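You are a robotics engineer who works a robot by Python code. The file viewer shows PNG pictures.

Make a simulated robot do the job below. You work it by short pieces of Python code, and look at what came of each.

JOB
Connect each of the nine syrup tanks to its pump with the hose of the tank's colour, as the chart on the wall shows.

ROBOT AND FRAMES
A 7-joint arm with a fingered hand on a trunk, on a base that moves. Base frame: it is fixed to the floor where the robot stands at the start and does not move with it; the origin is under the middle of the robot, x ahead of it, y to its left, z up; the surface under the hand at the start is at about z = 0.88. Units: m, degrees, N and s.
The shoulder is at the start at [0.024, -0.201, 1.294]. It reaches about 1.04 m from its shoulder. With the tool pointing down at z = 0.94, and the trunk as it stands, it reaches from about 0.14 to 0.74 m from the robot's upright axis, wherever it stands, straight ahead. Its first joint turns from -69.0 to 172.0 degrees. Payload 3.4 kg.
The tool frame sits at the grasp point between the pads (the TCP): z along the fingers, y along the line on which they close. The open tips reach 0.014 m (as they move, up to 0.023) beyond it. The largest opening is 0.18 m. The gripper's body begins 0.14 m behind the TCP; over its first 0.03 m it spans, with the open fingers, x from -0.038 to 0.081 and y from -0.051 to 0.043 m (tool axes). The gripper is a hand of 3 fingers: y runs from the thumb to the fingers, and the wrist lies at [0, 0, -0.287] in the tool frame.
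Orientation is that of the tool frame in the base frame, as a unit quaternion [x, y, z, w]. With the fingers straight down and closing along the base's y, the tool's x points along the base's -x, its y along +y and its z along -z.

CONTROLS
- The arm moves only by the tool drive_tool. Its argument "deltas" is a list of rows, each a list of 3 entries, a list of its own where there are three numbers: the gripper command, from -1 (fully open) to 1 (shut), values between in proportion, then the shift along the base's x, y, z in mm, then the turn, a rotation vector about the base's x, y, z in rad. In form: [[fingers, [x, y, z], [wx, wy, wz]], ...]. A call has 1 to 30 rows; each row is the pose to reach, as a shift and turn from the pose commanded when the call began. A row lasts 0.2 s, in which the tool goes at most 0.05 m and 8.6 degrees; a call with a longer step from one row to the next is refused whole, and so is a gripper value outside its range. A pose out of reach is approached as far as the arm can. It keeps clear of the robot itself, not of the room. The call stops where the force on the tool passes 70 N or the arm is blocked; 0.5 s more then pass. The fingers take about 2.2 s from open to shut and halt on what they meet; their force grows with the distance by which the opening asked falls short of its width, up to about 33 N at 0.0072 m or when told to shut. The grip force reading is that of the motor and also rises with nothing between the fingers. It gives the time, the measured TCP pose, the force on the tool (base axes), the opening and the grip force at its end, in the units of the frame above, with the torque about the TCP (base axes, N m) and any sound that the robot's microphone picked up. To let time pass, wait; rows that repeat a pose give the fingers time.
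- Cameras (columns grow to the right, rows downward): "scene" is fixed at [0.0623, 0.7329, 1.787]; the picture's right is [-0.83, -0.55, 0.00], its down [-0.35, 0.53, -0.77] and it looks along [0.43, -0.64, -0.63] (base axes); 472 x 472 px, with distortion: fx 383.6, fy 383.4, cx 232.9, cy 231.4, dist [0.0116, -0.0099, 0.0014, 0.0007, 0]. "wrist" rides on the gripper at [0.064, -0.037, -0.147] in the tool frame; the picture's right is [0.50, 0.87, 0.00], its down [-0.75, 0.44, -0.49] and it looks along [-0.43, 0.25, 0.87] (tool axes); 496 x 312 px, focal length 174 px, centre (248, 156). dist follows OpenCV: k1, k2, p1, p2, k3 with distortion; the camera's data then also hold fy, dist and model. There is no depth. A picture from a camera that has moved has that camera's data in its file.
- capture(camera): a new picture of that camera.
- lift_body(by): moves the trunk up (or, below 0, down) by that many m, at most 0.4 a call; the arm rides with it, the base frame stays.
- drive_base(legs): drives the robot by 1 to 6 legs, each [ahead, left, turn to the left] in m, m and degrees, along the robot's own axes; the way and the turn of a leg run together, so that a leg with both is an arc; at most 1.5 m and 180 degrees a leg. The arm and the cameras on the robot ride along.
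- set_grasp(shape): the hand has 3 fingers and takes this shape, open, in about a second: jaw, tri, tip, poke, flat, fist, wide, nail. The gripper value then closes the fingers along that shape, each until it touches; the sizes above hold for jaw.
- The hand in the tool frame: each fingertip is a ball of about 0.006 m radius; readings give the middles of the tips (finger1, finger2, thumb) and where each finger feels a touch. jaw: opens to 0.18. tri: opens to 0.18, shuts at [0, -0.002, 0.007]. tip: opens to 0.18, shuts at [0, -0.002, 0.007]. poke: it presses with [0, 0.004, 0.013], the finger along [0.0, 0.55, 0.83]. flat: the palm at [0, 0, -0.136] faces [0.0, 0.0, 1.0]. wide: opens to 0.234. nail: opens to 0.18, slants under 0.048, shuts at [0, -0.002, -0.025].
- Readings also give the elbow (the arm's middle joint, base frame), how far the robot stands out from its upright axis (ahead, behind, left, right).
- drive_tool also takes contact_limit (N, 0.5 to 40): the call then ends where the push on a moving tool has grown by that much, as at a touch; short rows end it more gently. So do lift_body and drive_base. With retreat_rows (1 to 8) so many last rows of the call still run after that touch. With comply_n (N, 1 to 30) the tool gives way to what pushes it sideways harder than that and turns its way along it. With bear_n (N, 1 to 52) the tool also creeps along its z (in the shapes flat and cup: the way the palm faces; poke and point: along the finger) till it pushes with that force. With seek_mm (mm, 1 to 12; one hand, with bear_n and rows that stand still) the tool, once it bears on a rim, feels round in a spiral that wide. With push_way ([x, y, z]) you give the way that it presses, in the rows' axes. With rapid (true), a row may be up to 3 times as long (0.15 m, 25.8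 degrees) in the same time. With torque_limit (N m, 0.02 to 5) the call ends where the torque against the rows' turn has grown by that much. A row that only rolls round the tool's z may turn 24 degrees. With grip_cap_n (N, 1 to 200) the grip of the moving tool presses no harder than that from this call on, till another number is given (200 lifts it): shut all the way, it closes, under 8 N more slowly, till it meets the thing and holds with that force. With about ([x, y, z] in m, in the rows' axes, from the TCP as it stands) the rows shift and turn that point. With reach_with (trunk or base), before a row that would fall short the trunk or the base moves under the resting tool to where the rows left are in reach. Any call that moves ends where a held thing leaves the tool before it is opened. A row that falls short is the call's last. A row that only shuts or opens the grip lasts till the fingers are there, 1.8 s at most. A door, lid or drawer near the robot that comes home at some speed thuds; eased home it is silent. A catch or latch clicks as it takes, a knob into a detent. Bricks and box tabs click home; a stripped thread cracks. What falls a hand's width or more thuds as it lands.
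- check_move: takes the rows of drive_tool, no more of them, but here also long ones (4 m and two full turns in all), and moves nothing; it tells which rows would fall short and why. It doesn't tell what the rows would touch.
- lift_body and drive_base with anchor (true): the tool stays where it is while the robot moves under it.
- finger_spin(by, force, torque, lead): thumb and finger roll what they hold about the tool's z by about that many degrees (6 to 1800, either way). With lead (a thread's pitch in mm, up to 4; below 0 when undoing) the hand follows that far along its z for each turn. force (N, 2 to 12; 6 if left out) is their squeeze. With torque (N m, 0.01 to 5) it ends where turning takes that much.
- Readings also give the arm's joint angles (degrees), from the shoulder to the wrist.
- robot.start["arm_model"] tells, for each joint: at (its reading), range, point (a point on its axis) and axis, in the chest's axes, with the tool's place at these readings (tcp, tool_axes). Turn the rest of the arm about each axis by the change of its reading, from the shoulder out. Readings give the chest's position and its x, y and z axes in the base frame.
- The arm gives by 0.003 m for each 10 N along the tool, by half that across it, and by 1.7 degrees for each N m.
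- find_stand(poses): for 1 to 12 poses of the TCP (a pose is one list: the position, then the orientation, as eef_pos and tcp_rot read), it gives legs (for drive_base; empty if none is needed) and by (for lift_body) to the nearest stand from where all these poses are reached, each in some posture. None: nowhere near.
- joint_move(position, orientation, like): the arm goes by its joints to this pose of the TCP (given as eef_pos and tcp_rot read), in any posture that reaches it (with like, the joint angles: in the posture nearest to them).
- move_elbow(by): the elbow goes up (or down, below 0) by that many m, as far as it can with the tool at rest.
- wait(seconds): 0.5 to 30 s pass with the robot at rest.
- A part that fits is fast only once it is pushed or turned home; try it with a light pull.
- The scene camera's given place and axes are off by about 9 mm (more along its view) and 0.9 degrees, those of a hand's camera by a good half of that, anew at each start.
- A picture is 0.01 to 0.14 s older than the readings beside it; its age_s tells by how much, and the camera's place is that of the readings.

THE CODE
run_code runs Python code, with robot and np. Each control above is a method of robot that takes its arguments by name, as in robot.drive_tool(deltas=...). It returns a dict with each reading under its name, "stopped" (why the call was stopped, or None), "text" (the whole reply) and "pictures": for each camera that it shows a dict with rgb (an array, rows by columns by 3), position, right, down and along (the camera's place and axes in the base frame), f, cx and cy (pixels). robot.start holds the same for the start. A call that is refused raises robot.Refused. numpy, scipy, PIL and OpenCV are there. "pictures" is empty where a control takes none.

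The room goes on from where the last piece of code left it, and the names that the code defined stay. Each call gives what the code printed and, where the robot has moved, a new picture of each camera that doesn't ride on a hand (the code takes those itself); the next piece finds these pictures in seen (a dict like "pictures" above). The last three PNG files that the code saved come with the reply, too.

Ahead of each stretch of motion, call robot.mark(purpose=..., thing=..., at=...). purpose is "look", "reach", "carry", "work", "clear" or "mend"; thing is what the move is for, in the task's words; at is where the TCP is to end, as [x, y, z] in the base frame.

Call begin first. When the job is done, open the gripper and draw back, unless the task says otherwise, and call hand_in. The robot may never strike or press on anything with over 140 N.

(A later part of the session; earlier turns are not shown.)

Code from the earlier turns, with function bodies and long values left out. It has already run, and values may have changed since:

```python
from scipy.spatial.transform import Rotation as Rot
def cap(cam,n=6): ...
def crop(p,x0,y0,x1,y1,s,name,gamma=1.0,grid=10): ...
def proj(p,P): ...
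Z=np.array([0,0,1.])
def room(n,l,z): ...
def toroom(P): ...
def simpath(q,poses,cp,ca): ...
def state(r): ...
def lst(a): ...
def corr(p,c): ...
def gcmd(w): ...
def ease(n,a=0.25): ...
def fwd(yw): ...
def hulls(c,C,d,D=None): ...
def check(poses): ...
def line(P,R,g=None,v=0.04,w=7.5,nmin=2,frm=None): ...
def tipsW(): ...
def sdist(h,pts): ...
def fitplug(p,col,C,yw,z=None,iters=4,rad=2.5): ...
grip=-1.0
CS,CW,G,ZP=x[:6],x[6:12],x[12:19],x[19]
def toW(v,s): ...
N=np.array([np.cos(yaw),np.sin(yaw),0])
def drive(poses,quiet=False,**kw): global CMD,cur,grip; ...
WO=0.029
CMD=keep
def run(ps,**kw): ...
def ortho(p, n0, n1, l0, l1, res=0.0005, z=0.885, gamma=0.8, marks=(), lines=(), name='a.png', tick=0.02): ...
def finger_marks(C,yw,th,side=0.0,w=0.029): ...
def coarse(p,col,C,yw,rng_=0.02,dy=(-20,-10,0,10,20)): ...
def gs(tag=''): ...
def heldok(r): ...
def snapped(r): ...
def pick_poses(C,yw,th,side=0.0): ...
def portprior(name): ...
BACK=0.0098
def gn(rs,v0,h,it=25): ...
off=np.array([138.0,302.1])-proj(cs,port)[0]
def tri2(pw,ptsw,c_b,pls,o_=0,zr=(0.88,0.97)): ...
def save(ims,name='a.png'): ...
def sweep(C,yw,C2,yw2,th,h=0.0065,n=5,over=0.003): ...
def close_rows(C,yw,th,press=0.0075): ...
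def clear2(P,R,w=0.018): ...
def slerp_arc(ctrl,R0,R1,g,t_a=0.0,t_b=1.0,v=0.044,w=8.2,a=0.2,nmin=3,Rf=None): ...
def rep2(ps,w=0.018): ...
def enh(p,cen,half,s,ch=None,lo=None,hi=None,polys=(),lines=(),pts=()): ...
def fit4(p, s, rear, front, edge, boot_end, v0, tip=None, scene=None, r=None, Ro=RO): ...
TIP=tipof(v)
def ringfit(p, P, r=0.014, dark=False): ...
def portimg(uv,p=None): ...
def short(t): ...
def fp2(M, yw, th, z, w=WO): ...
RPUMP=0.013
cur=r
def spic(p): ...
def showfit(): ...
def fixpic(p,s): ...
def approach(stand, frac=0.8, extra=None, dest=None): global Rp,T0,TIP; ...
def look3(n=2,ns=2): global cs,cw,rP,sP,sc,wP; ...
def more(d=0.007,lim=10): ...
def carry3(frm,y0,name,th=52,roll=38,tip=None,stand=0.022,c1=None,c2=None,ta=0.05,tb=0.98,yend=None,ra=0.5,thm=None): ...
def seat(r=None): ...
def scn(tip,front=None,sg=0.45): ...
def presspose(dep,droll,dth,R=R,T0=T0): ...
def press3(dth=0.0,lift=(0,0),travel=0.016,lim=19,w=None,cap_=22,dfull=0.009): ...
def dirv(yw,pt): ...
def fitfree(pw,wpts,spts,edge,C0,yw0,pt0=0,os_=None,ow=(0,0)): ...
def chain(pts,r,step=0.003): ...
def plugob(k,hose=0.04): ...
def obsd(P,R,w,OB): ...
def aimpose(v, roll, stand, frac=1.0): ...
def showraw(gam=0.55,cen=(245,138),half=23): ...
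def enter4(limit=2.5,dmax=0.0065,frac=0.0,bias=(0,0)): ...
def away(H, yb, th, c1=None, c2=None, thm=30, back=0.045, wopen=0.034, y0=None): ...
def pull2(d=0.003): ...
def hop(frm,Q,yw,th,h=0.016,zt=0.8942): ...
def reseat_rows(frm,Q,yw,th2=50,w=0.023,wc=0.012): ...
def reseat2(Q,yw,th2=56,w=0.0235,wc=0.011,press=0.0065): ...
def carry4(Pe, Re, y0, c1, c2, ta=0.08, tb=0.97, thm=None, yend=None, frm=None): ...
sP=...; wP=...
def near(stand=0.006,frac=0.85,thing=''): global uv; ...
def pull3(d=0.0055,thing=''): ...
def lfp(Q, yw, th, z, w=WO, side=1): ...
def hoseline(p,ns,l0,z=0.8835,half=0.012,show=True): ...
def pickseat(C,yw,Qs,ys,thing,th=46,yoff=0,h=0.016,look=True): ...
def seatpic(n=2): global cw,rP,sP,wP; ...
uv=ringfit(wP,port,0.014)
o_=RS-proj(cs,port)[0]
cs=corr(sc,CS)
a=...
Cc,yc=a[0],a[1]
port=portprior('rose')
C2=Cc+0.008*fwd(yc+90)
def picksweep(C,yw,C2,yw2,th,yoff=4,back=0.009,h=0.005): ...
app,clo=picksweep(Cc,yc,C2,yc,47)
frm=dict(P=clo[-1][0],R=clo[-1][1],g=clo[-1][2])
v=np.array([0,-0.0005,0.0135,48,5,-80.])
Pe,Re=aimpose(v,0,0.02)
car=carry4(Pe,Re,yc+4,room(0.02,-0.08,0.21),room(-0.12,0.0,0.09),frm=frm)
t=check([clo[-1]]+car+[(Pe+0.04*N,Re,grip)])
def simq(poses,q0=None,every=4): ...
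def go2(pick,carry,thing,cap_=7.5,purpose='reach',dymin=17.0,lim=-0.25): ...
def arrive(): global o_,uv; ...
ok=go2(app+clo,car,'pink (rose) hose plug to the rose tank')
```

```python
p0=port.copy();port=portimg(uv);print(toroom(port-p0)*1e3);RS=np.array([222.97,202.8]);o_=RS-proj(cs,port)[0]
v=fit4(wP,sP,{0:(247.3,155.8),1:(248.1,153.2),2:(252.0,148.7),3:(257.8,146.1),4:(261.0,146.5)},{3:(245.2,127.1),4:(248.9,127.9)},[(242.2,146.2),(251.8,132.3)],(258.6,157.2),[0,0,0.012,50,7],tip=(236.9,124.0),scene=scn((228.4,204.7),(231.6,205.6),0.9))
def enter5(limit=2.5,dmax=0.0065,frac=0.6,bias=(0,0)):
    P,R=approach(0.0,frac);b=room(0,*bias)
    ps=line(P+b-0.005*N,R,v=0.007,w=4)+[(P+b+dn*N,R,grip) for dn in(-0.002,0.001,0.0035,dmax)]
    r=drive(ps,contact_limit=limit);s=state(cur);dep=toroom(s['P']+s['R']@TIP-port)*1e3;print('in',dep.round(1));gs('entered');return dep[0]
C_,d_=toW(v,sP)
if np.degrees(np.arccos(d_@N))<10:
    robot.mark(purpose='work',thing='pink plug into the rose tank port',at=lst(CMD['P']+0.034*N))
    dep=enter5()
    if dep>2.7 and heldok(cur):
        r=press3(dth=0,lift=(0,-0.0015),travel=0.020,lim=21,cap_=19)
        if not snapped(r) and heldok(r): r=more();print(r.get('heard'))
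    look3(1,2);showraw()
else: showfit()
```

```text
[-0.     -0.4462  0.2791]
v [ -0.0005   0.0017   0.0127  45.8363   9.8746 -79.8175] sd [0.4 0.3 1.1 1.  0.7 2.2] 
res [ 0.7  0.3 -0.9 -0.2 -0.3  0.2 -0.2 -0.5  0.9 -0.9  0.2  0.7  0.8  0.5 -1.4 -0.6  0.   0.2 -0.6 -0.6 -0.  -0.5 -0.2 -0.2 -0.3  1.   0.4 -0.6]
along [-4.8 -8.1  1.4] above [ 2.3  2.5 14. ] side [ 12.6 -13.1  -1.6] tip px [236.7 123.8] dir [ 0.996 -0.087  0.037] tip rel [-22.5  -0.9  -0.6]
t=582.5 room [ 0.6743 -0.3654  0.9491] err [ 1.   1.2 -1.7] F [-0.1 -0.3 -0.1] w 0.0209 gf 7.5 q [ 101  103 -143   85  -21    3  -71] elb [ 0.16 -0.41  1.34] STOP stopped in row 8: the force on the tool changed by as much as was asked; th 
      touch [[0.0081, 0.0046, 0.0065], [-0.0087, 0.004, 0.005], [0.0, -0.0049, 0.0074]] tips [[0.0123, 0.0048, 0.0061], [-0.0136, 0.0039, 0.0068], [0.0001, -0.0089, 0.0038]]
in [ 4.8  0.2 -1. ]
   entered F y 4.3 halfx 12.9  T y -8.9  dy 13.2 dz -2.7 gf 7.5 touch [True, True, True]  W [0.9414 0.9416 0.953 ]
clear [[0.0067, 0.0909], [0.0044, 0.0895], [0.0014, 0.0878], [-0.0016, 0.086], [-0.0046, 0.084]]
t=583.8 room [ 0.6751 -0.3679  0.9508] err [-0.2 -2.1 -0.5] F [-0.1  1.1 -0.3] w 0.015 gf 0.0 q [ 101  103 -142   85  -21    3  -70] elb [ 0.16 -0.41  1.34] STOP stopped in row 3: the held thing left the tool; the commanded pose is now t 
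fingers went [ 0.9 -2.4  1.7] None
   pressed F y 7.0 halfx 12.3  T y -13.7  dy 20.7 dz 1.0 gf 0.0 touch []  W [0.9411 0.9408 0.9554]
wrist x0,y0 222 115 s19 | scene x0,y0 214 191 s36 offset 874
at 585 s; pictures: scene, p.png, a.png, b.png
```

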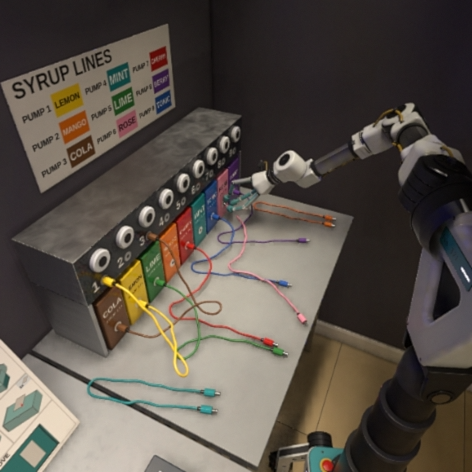

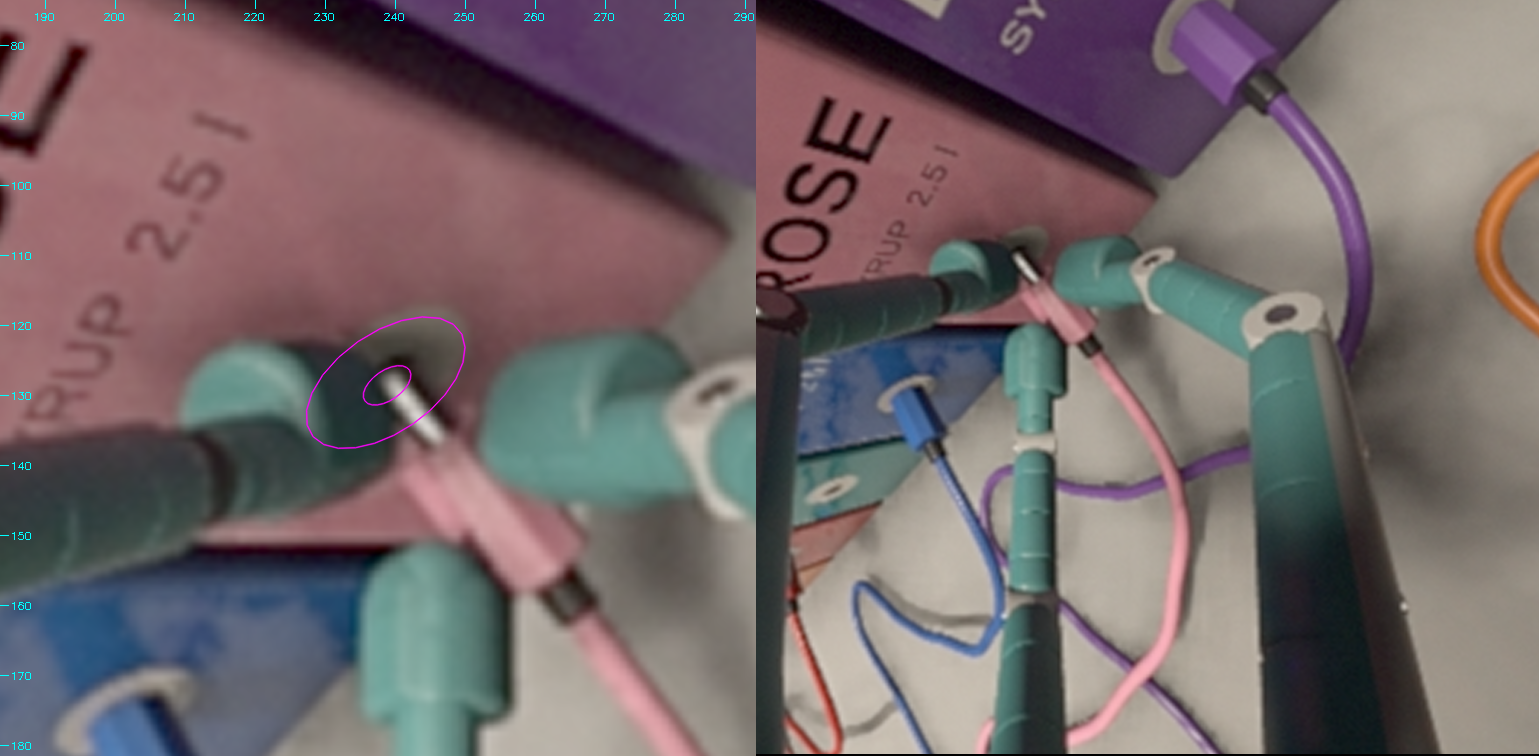

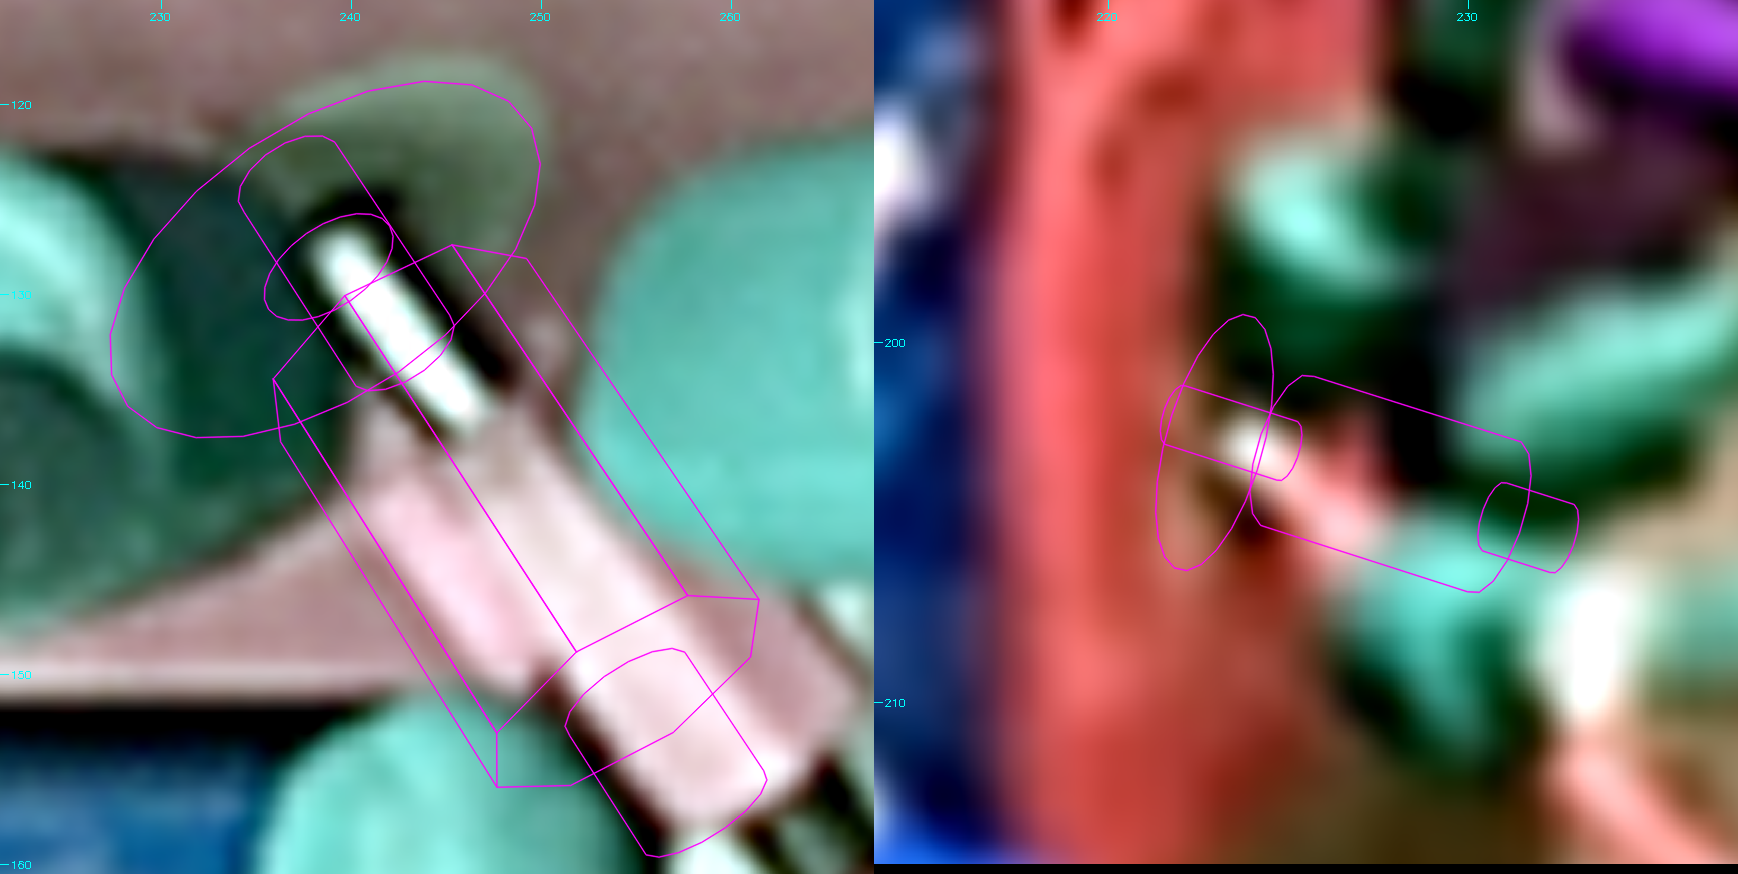

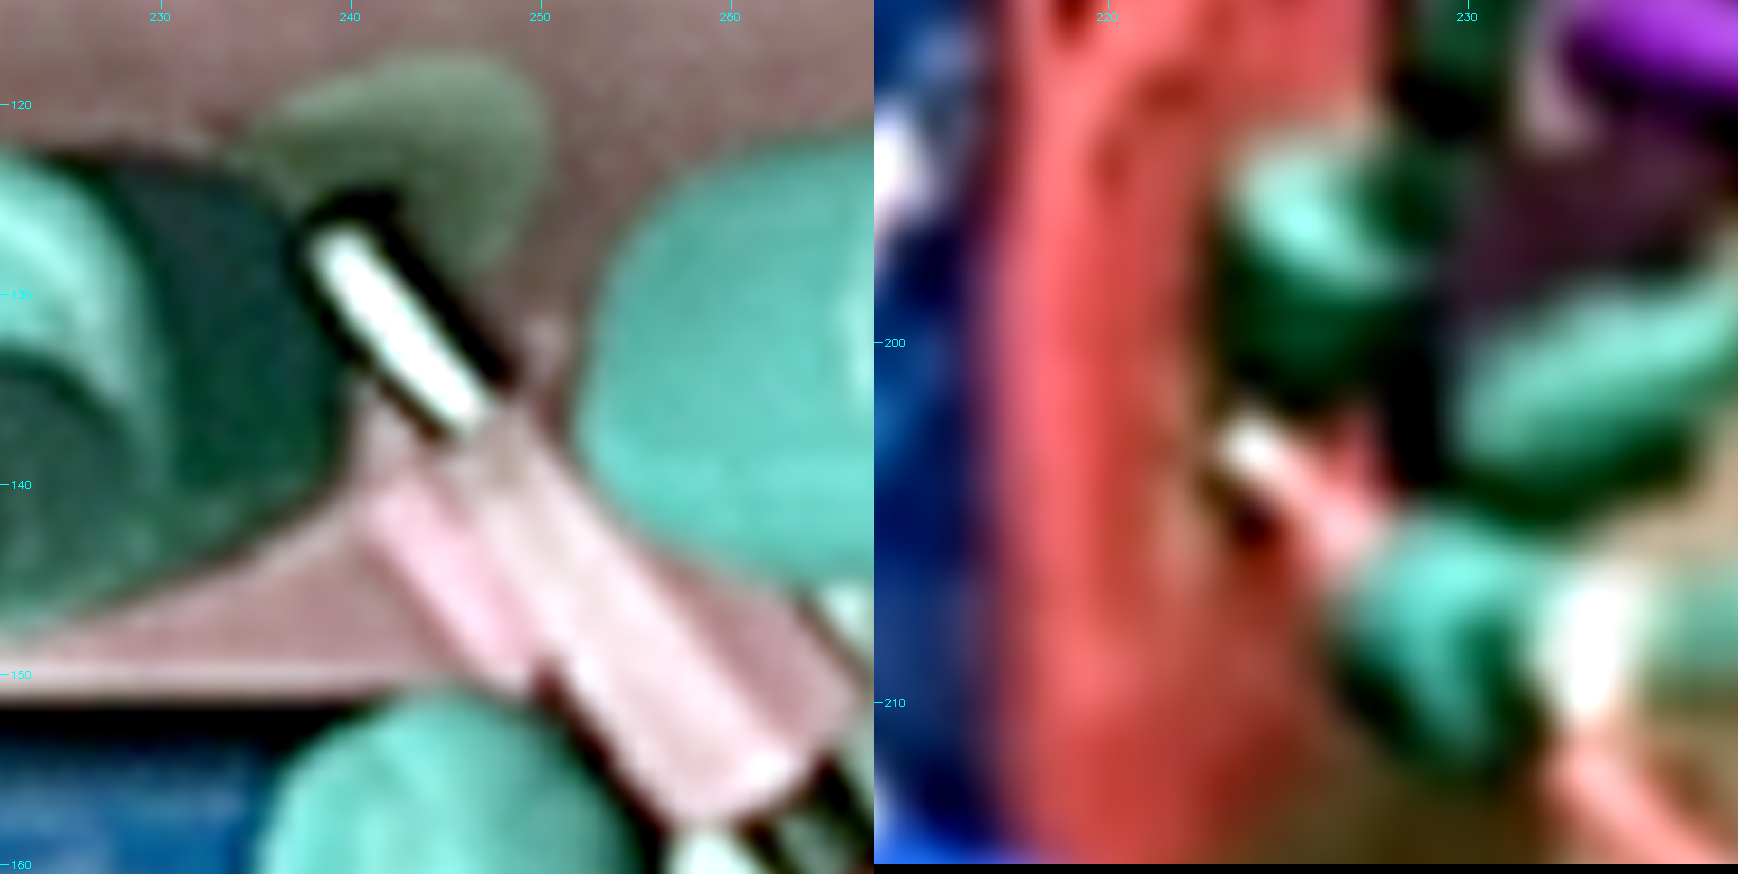

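```python
wP,sP=fixpic(cap('wrist',3),state(cur));cw=corr(wP,CW);sc=cap('scene',4);cs=corr(sc,CS)
uv=ringfit(wP,port,0.014);port=portimg(uv);o_=RS-proj(cs,port)[0]
def fitfree(pw,wpts,spts,edge,C0,yw0,pt0=0,os_=None,ow=(0,0),extra=None):
    cw=corr(pw,CW);os_=off if os_ is None else os_
    def rs(x):
        C,d=x[:3],dirv(x[3],x[4]);out=[]
        for s_,q in wpts.items(): out+=list((proj(cw,C+s_*d)[0]+ow-q)/0.6)
        for s_,q in spts.items(): out+=list((proj(cs,C+s_*d)[0]+os_-q)/0.5)
        if len(edge): out+=list(sdist(hulls(cw,C,d)[0]+np.array(ow,np.float32),np.array(edge,float))/0.5)
        if extra: out+=list(extra(C,d))
        return np.array(out)
    x,res,S=gn(rs,np.r_[C0,yw0,pt0],[5e-4]*3+[1,1],it=25);C,d=x[:3],dirv(x[3],x[4])
    print('C',toroom(C).round(4),'yaw %.1f pitch %.1f'%(x[3],x[4]),'d',toroom(d).round(3),'sd',(np.sqrt(np.diag(S))*[1e3,1e3,1e3,1,1]).round(1),'\nres',res.round(1),'\ntip',toroom(C+0.0259*d).round(4))
    save([enh(pw,proj(cw,C)[0],30,14,polys=[h+ow for h in hulls(cw,C,d)]),enh(sc,proj(cs,C)[0],14,30,polys=[h+os_ for h in hulls(cs,C,d)])],'a.png')
    return C,d
Cf,df=fitfree(wP,{0.0259:(239.9,126.9),-0.0204:(265.6,161.4)},{0.0259:(223.25,202.9),0.0124:(225.6,204.9)},[(250.2,149.2),(256.5,157.7),(263.6,146.1),(267,150.8)],port-0.022*N-0.012*Z,8,30,o_,extra=lambda C,d:(C+0.0259*d-port-0.001*N)/0.0015)
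print(toroom(port),'tips',toroom(tipsW()).round(4))
save([enh(wP,proj(cw,Cf)[0],30,14),enh(sc,proj(cs,Cf)[0],14,30)],'b.png')
```

```text
ring px [237.61 130.02] shift [-1.09  1.38] n 22 rms 0.3
C [ 0.6813 -0.3623  0.9284] yaw -1.1 pitch 22.1 d [ 0.913 -0.159  0.376] sd [0.8 1.1 1.7 2.8 4.2] 
res [ 0.6 -0.2  0.2 -1.6 -0.5 -0.3  0.1  0.  -3.9 -1.3 -1.4  0.4  0.8 -2.3 -1.7] 
tip [ 0.7049 -0.3664  0.9382]
[ 0.7032 -0.3627  0.9407] tips [[ 0.6771 -0.3796  0.9411]
 [ 0.6734 -0.3553  0.9408]
 [ 0.6901 -0.3658  0.9554]]
at 585 s; pictures: a.png, b.png
```

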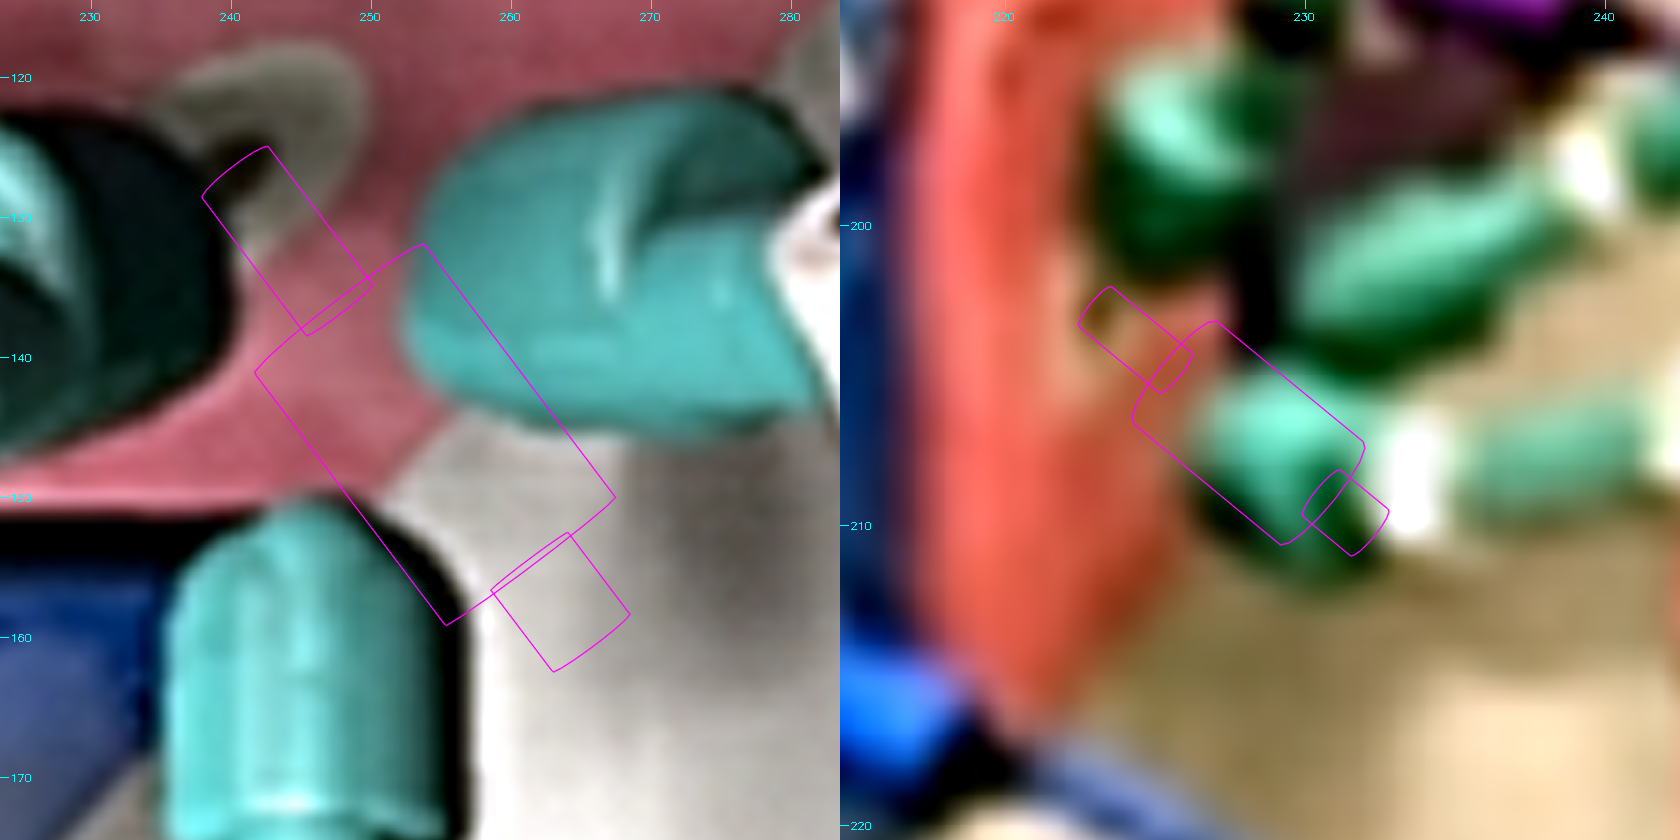

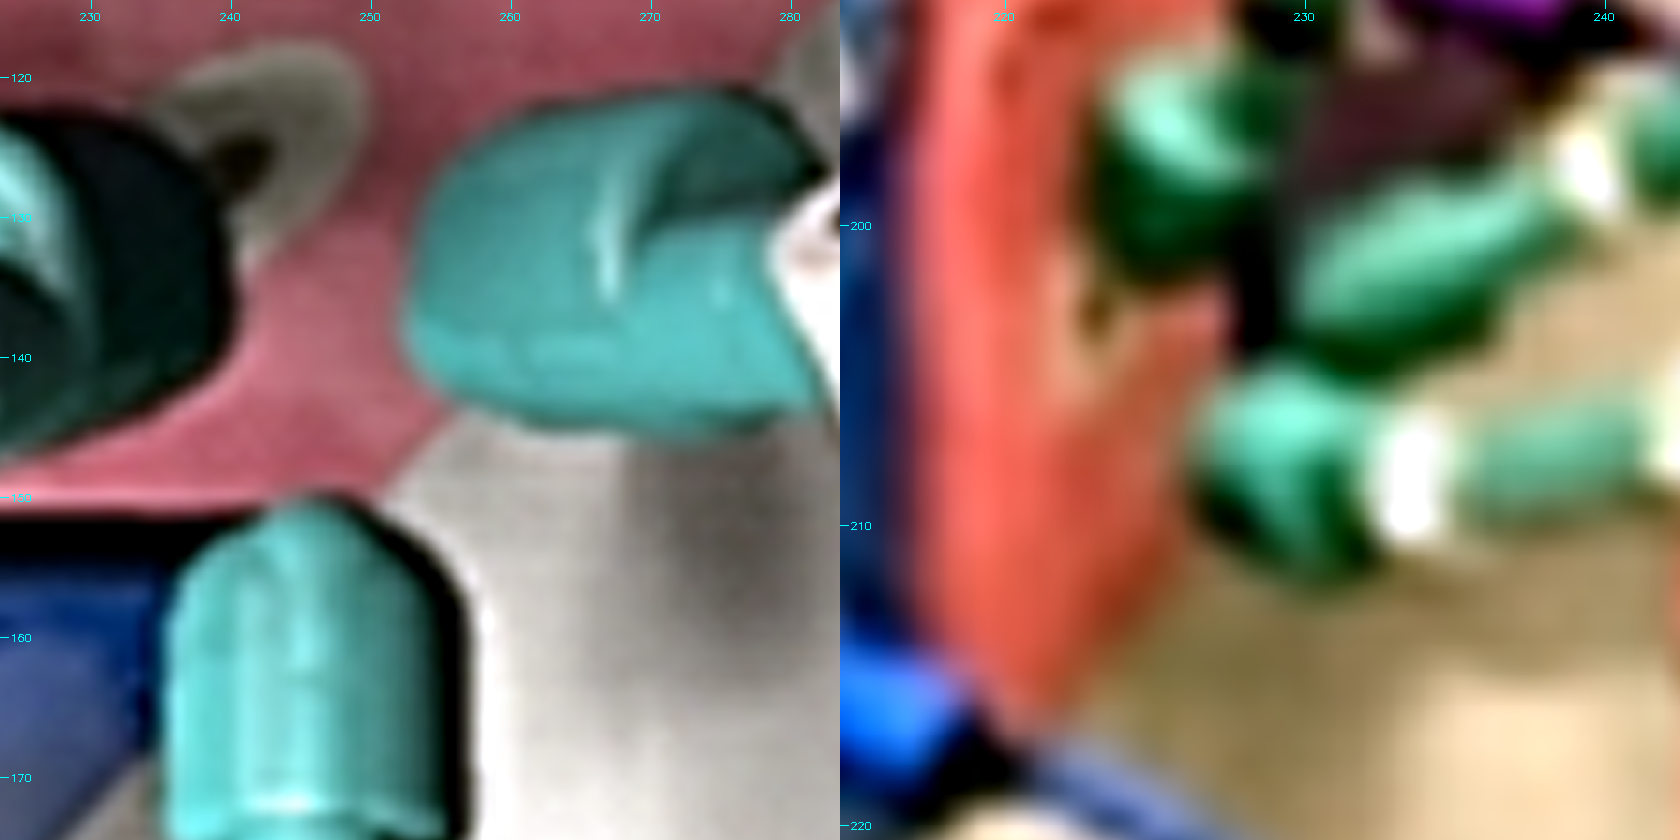

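```python
wH=wP
save([crop(wH,170,30,496,312,3,None,0.75,grid=20),crop(sc,195,165,315,300,6.3,None,0.75,grid=10)],'a.png')
save([ortho(wH,0.50,0.72,-0.48,-0.24,res=0.0003,z=0.887,name=None),ortho(sc,0.24,0.72,-0.56,0.06,res=0.00065,z=0.886,name=None,tick=0.04)],'b.png')
```

```text
at 585 s; pictures: a.png, b.png
```

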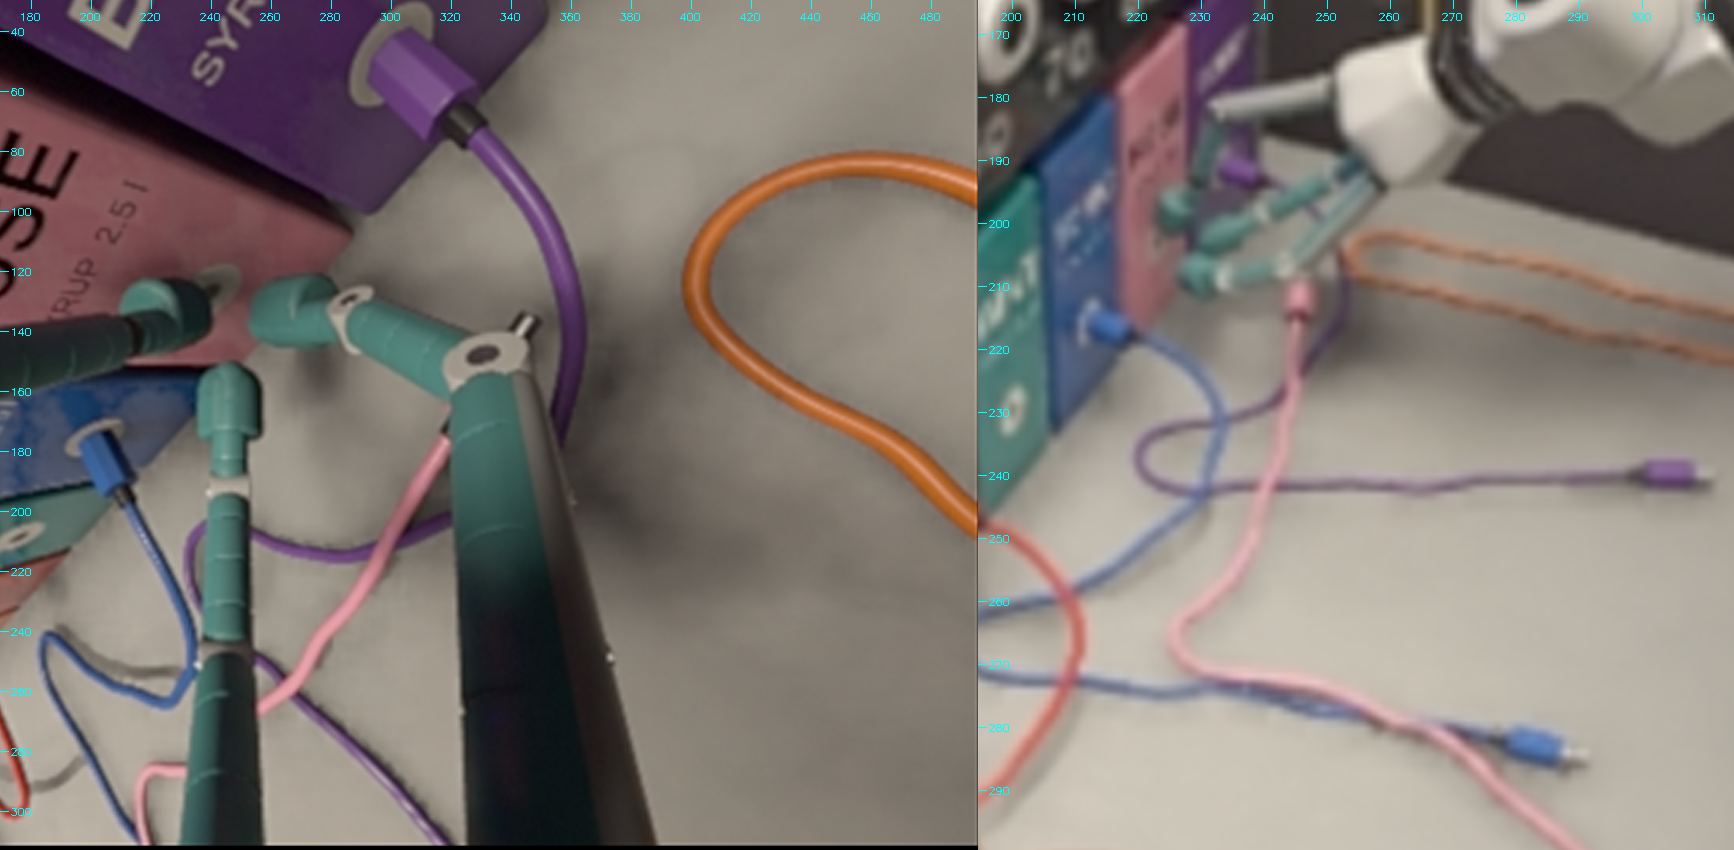

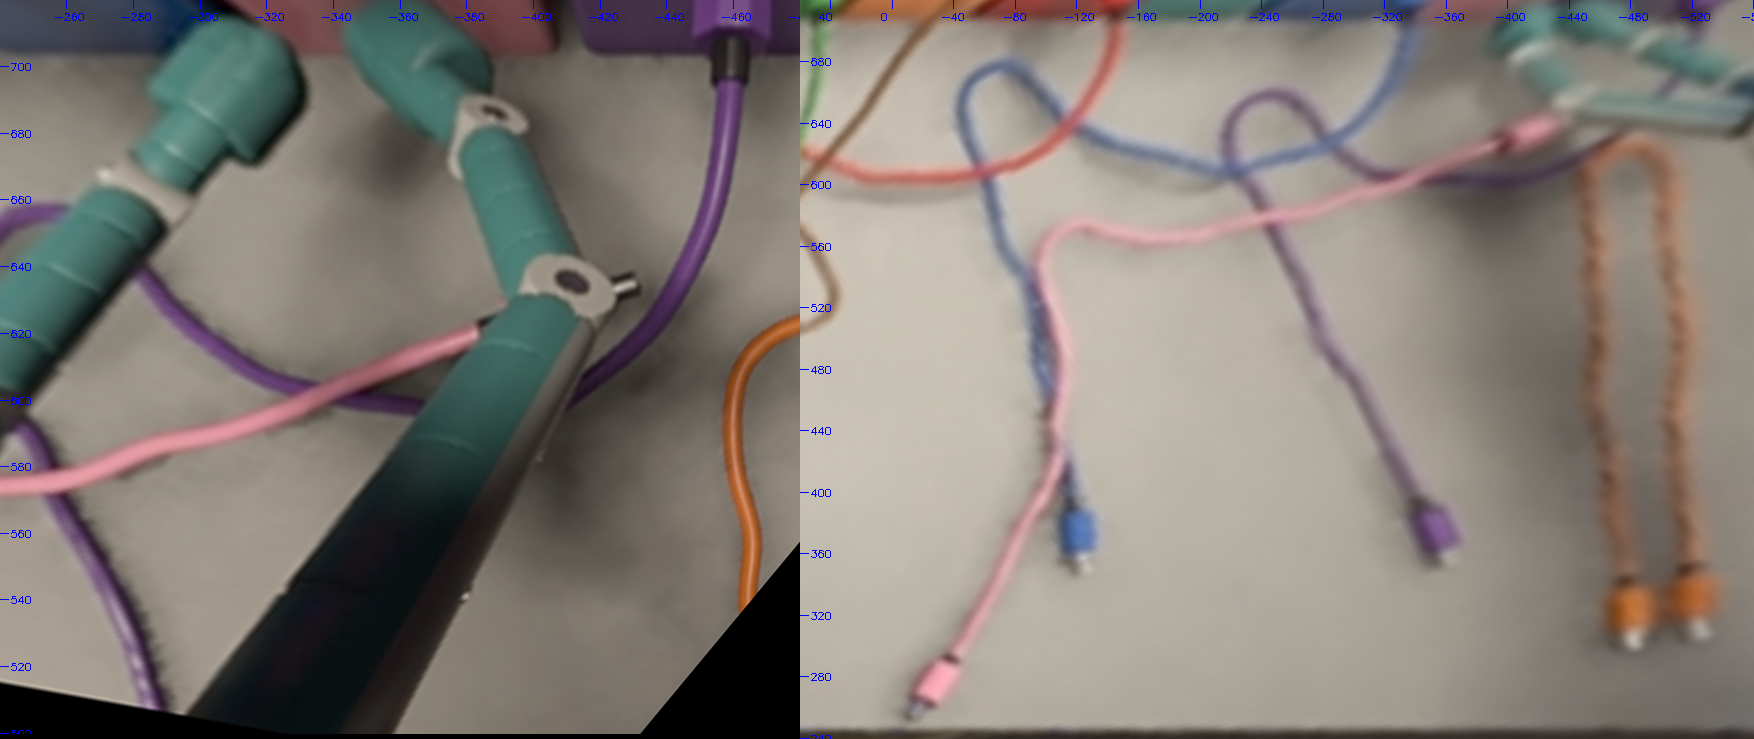

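```python
save([enh(sc,(243,221),24,18),crop(wH,280,110,380,225,7.5,None,0.75,grid=10)],'a.png');print(o_,toroom(cw['position']))
```

```text
[-0.9335 -0.2521] [ 0.5998 -0.4447  1.0808]
at 585 s; pictures: a.png
```

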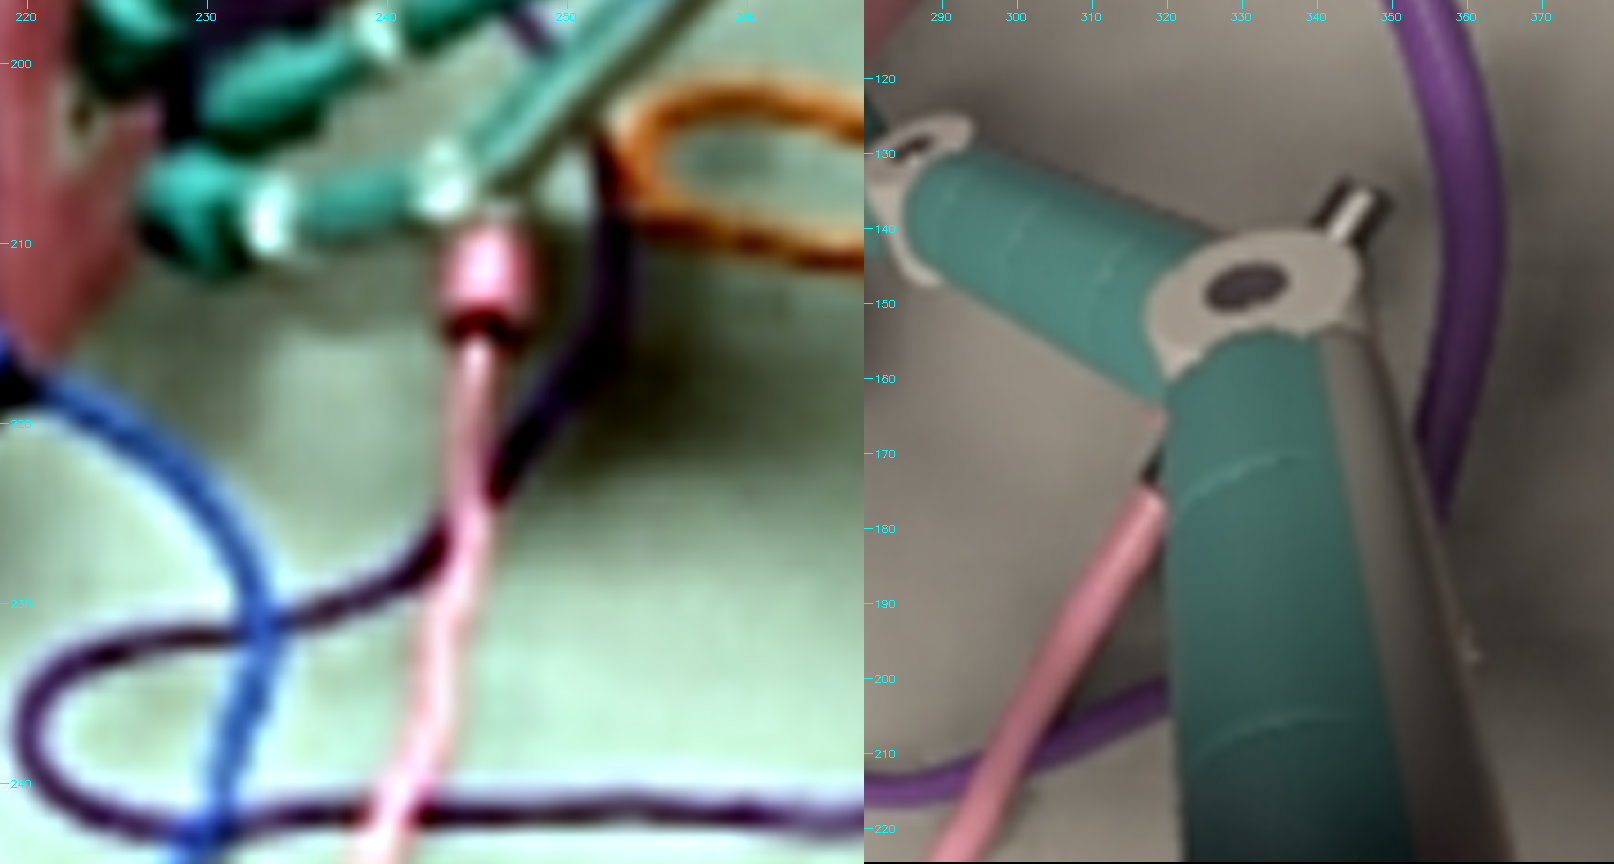

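```python
Cf,df=fitfree(wH,{0.0259:(346.6,135.8),-0.0204:(319.3,175.0)},{-0.0124:(245.2,214.6),0.0124:(245.8,210.2),-0.0204:(245.0,215.8)},[],room(0.628,-0.405,0.89),297,0,o_)
vh=tri2(wH,[(354,111),(360,130),(361,150),(356,175),(318,203),(298,212),(281,215),(262,210)],cs,[(243,195),(248,198.5),(251.5,203),(252.6,208),(252.6,214),(250.5,218.5),(246.5,223),(243,227),(239,230),(233,231.5),(226,232.5)],o_,zr=(0.88,0.96))
ph=tri2(wH,[(313,183),(305,198),(297,215),(288,230),(275,245)],cs,[(245,216),(244.7,222),(244,228),(243,233),(242,238),(240,243),(238.5,248)],o_,zr=(0.88,0.96))
```

```text
C [ 0.6262 -0.4055  0.8911] yaw 295.6 pitch 1.2 d [ 0.291 -0.957  0.022] sd [0.5 0.4 1.5 1.4 5. ] 
res [-0.4  0.6  0.4 -0.7  0.2 -0.6  0.5  0.5  0.  -0.4] 
tip [ 0.6338 -0.4303  0.8917]
(354, 111) [ 0.6383 -0.449   0.9275] 0.06 width 0.006
(360, 130) [ 0.6254 -0.4424  0.9225] 0.08 width 0.007
(361, 150) [ 0.6135 -0.4327  0.919 ] 0.04 width 0.0125
(356, 175) [ 0.6005 -0.4136  0.8965] 0.03 width 0.035
(318, 203) [ 0.598  -0.3633  0.886 ] 0.04 width 0.075
(298, 212) [ 0.6016 -0.3347  0.883 ] 0.06 width 0.0075
(281, 215) [ 0.6098 -0.3098  0.88  ] 0.13 width 0.0025
(262, 210) [ 0.6294 -0.2876  0.8805] 0.06 width 0.002
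(313, 183) [ 0.6168 -0.3768  0.8965] 0.11 width 0.011
(305, 198) [ 0.6092 -0.3592  0.8965] 0.01 width 0.0215
(297, 215) [ 0.5994 -0.3315  0.8835] 0.01 width 0.02
(288, 230) [ 0.5906 -0.3064  0.88  ] 0.31 width 0.0175
(275, 245) [ 0.5856 -0.2975  0.906 ] 0.03 width 0.0415
at 585 s; pictures: a.png
```

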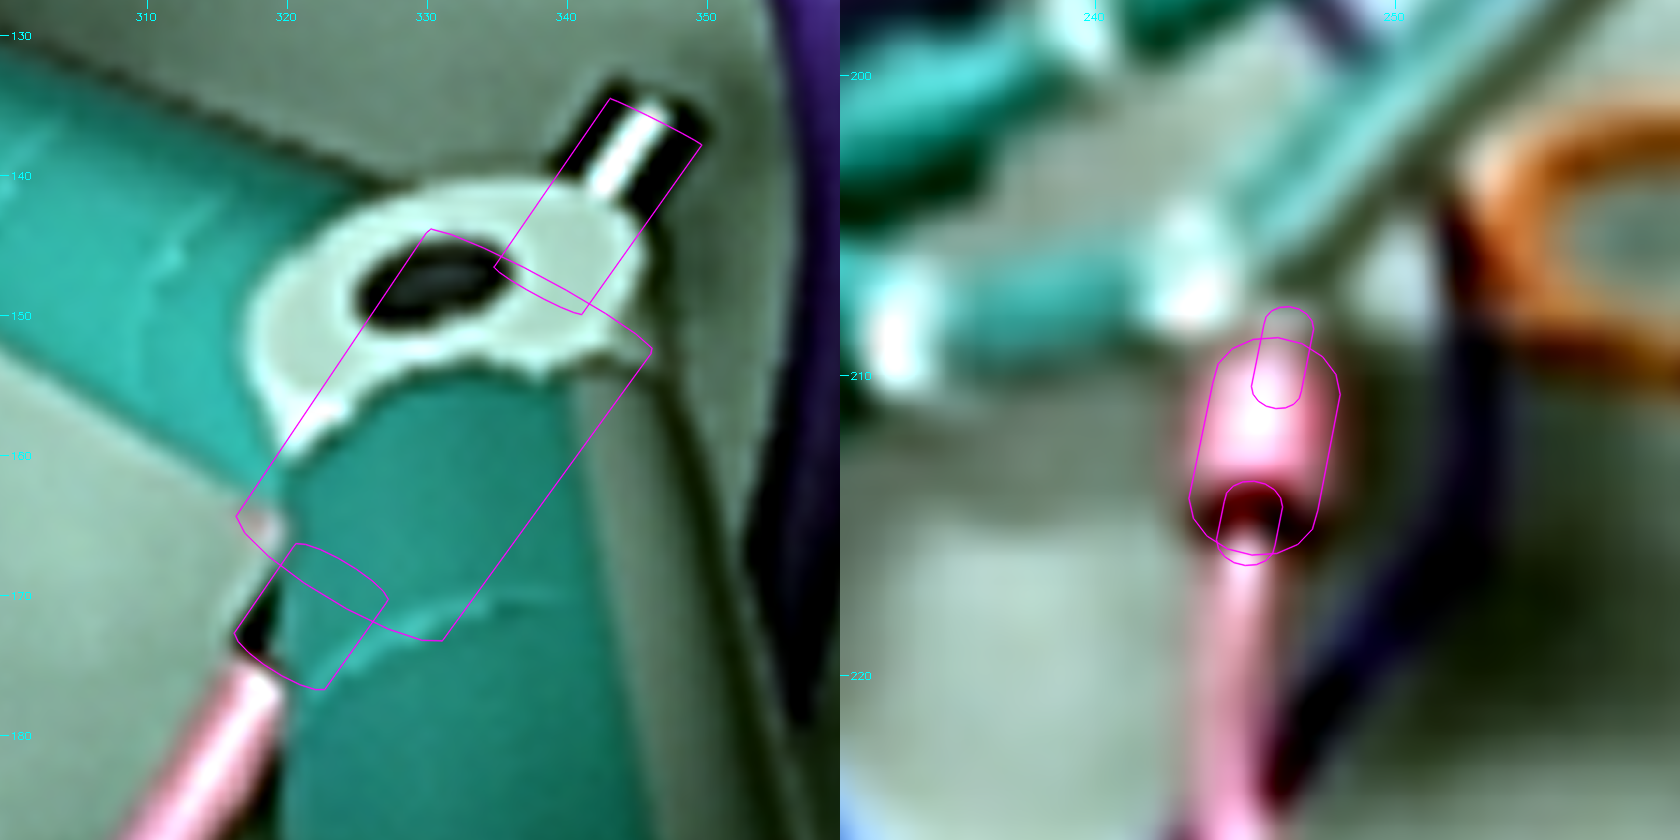

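```python
Cc,yc=np.r_[Cf[:2],ZP],295.6
VH=chain([portprior('berry')-0.03*N,room(0.655,-0.453,0.934),room(0.6383,-0.449,0.9275),room(0.6254,-0.4424,0.9225),room(0.6135,-0.4327,0.916),room(0.601,-0.413,0.905),room(0.597,-0.39,0.895),room(0.598,-0.363,0.887),room(0.602,-0.335,0.883)],0.0033)
OBp=np.vstack([plugob('tonic',0.03),plugob('berry',0.0)])
C2=Cc+0.014*fwd(yc+90)
for C_,yw in((Cc,yc+4),(C2,yc+4),(C2,yc+10)):
    P,R=pick_poses(C_,yw,46);print(clear2(P,R,WO).round(4),round(obsd(P,R,WO,VH),4),round(obsd(P,R,WO,OBp),4))
P,R=pick_poses(Cc,yc+5,46);H=P+0.03*Z-0.008*fwd(yc);P0=CMD['P'].copy()
ps=slerp_arc([P0,P0+room(-0.03,0.0,0.015),H+0.02*Z,H],CMD['R'],R,lambda t:gcmd(0.015+0.03*np.clip((t-0.2)/0.5,0,1)),0.12,1.0,v=0.04,w=8)
rep2(ps,0.045);print(min(obsd(P_,R_,0.045,np.vstack([VH,OBp])) for P_,R_,g in ps))
if 'every row' in check(ps):
    robot.mark(purpose='mend',thing='pick up the fallen pink (rose) plug',at=lst(P))
    r=run(ps);print(cur['joint angles'])
    wH=cap('wrist',3);a=fitplug(wH,'p',*coarse(wH,'p',Cc,yc,0.008));print(a[:3],toroom(a[0]))
    o=ortho(wH,0.55,0.71,-0.47,-0.30,res=0.00025,marks=finger_marks(a[0],a[1]+5,46),name=None,tick=0.01);save([a[3],o])
```

```text
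[0.0463 0.0926 0.0003 0.2324] -0.0035 0.0162
[0.0329 0.0802 0.0003 0.2365] -0.0087 0.0109
[0.0389 0.0996 0.0003 0.2369] -0.0078 0.0116
rows 14 clear face/head/table/wall [-0.002  0.088  0.027  0.188] | every row is in reach
0.00616147569315476
t=588.6 room [ 0.621  -0.3892  0.9304] err [0.4 0.5 0.7] F [ 0.1 -0.3  0.2] w 0.0446 gf 0.0 q [  71   82 -114  102   34  -77  -44] elb [ 0.28 -0.35  1.34]  
[71.0, 81.6, -114.3, 101.6, 33.8, -77.1, -43.9]
(array([ 0.6819, -0.3048,  0.8881]), np.float64(293.12544888260055), 28) [ 0.6276 -0.405   0.8881]
at 589 s; pictures: scene, a.png
```

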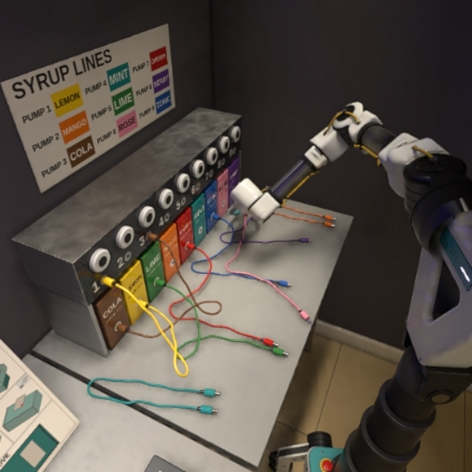

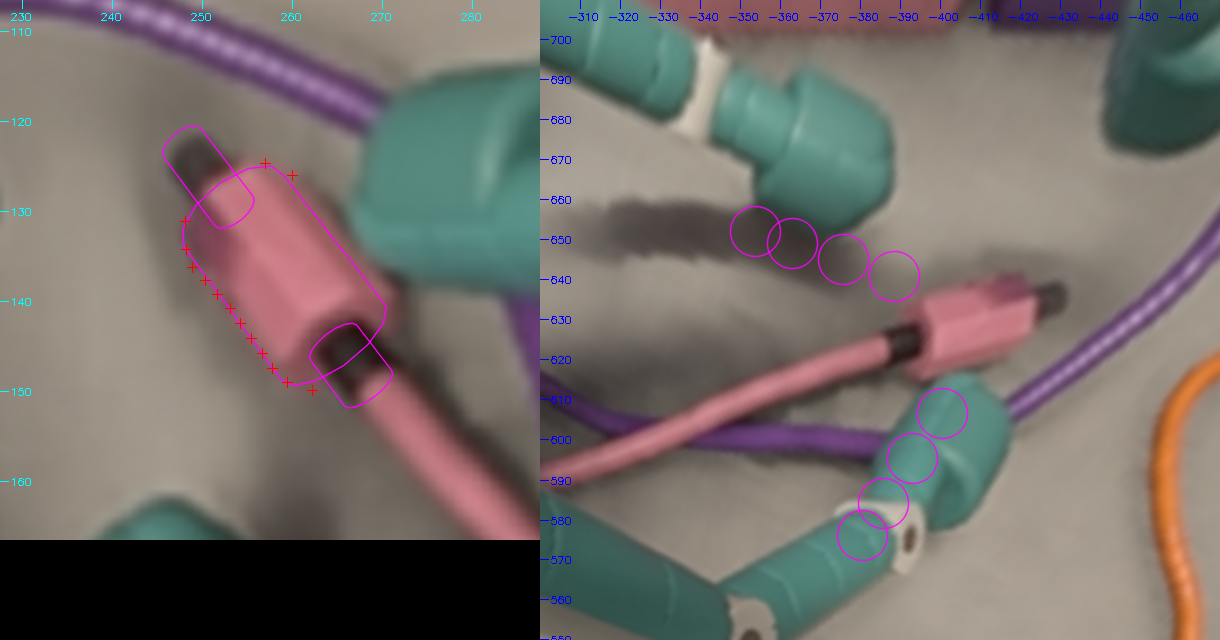

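```python
Cc,yc=a[0],a[1];u=fwd(yc+90);M=Cc-0.008*fwd(yc);yh=yc+5
P1,R1,g=fp2(M+0.002*u,yh,37,0.8915)
H=CMD['P'];R0=CMD['R'];rv=Rot.from_matrix(R1@R0.T).as_rotvec()
ps=[(H+(P1-H)*np.array([min(1,t*1.4),min(1,t*1.4),t**1.1]),Rot.from_rotvec(rv*min(1,t*1.4)).as_matrix()@R0,g) for t in ease(5)]
for f in ease(4): ps.append(fp2(M+(0.002+0.022*f)*u+0.002*f*fwd(yc),yh+2*f,37+9*f**1.3,0.8915-0.003*f))
rep2(ps,WO)
r=drive(ps);gs('swept')
wH=cap('wrist',3);a=fitplug(wH,'p',*coarse(wH,'p',Cc+0.019*u,yc,0.008));print(a[:3],toroom(a[0]),toroom(tipsW()).round(4))
o=ortho(wH,0.55,0.71,-0.47,-0.30,res=0.00025,marks=finger_marks(a[0],a[1]+5,46),name=None,tick=0.01);save([a[3],o])
```

```text
rows 9 clear face/head/table/wall [0.02  0.062 0.001 0.224] | every row is in reach
t=591.1 room [ 0.6502 -0.3965  0.9006] err [ 0.1 -1.3 -0.3] F [0.1 0.2 0.8] w 0.0289 gf 0.1 q [  71   76 -118   92   36  -72  -43] elb [ 0.31 -0.33  1.33]  
      touch [[0.0156, 0.0133, 0.0132], None, None] tips [[0.0189, 0.0111, 0.0081], [-0.0184, 0.0101, 0.0064], [-0.0003, -0.0201, 0.0067]]
   swept F y 10.6 halfx 18.6  T y -20.1  dy 30.7 dz -0.5 gf 0.1 touch [True, False, False]  W [0.887  0.8888 0.9105]
(array([ 0.7013, -0.2913,  0.8881]), np.float64(299.9321485165852), 23) [ 0.6488 -0.3946  0.8881] [[ 0.6319 -0.4018  0.887 ]
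 [ 0.6665 -0.3876  0.8888]
 [ 0.6574 -0.4139  0.9105]]
at 591 s; pictures: scene, a.png
```

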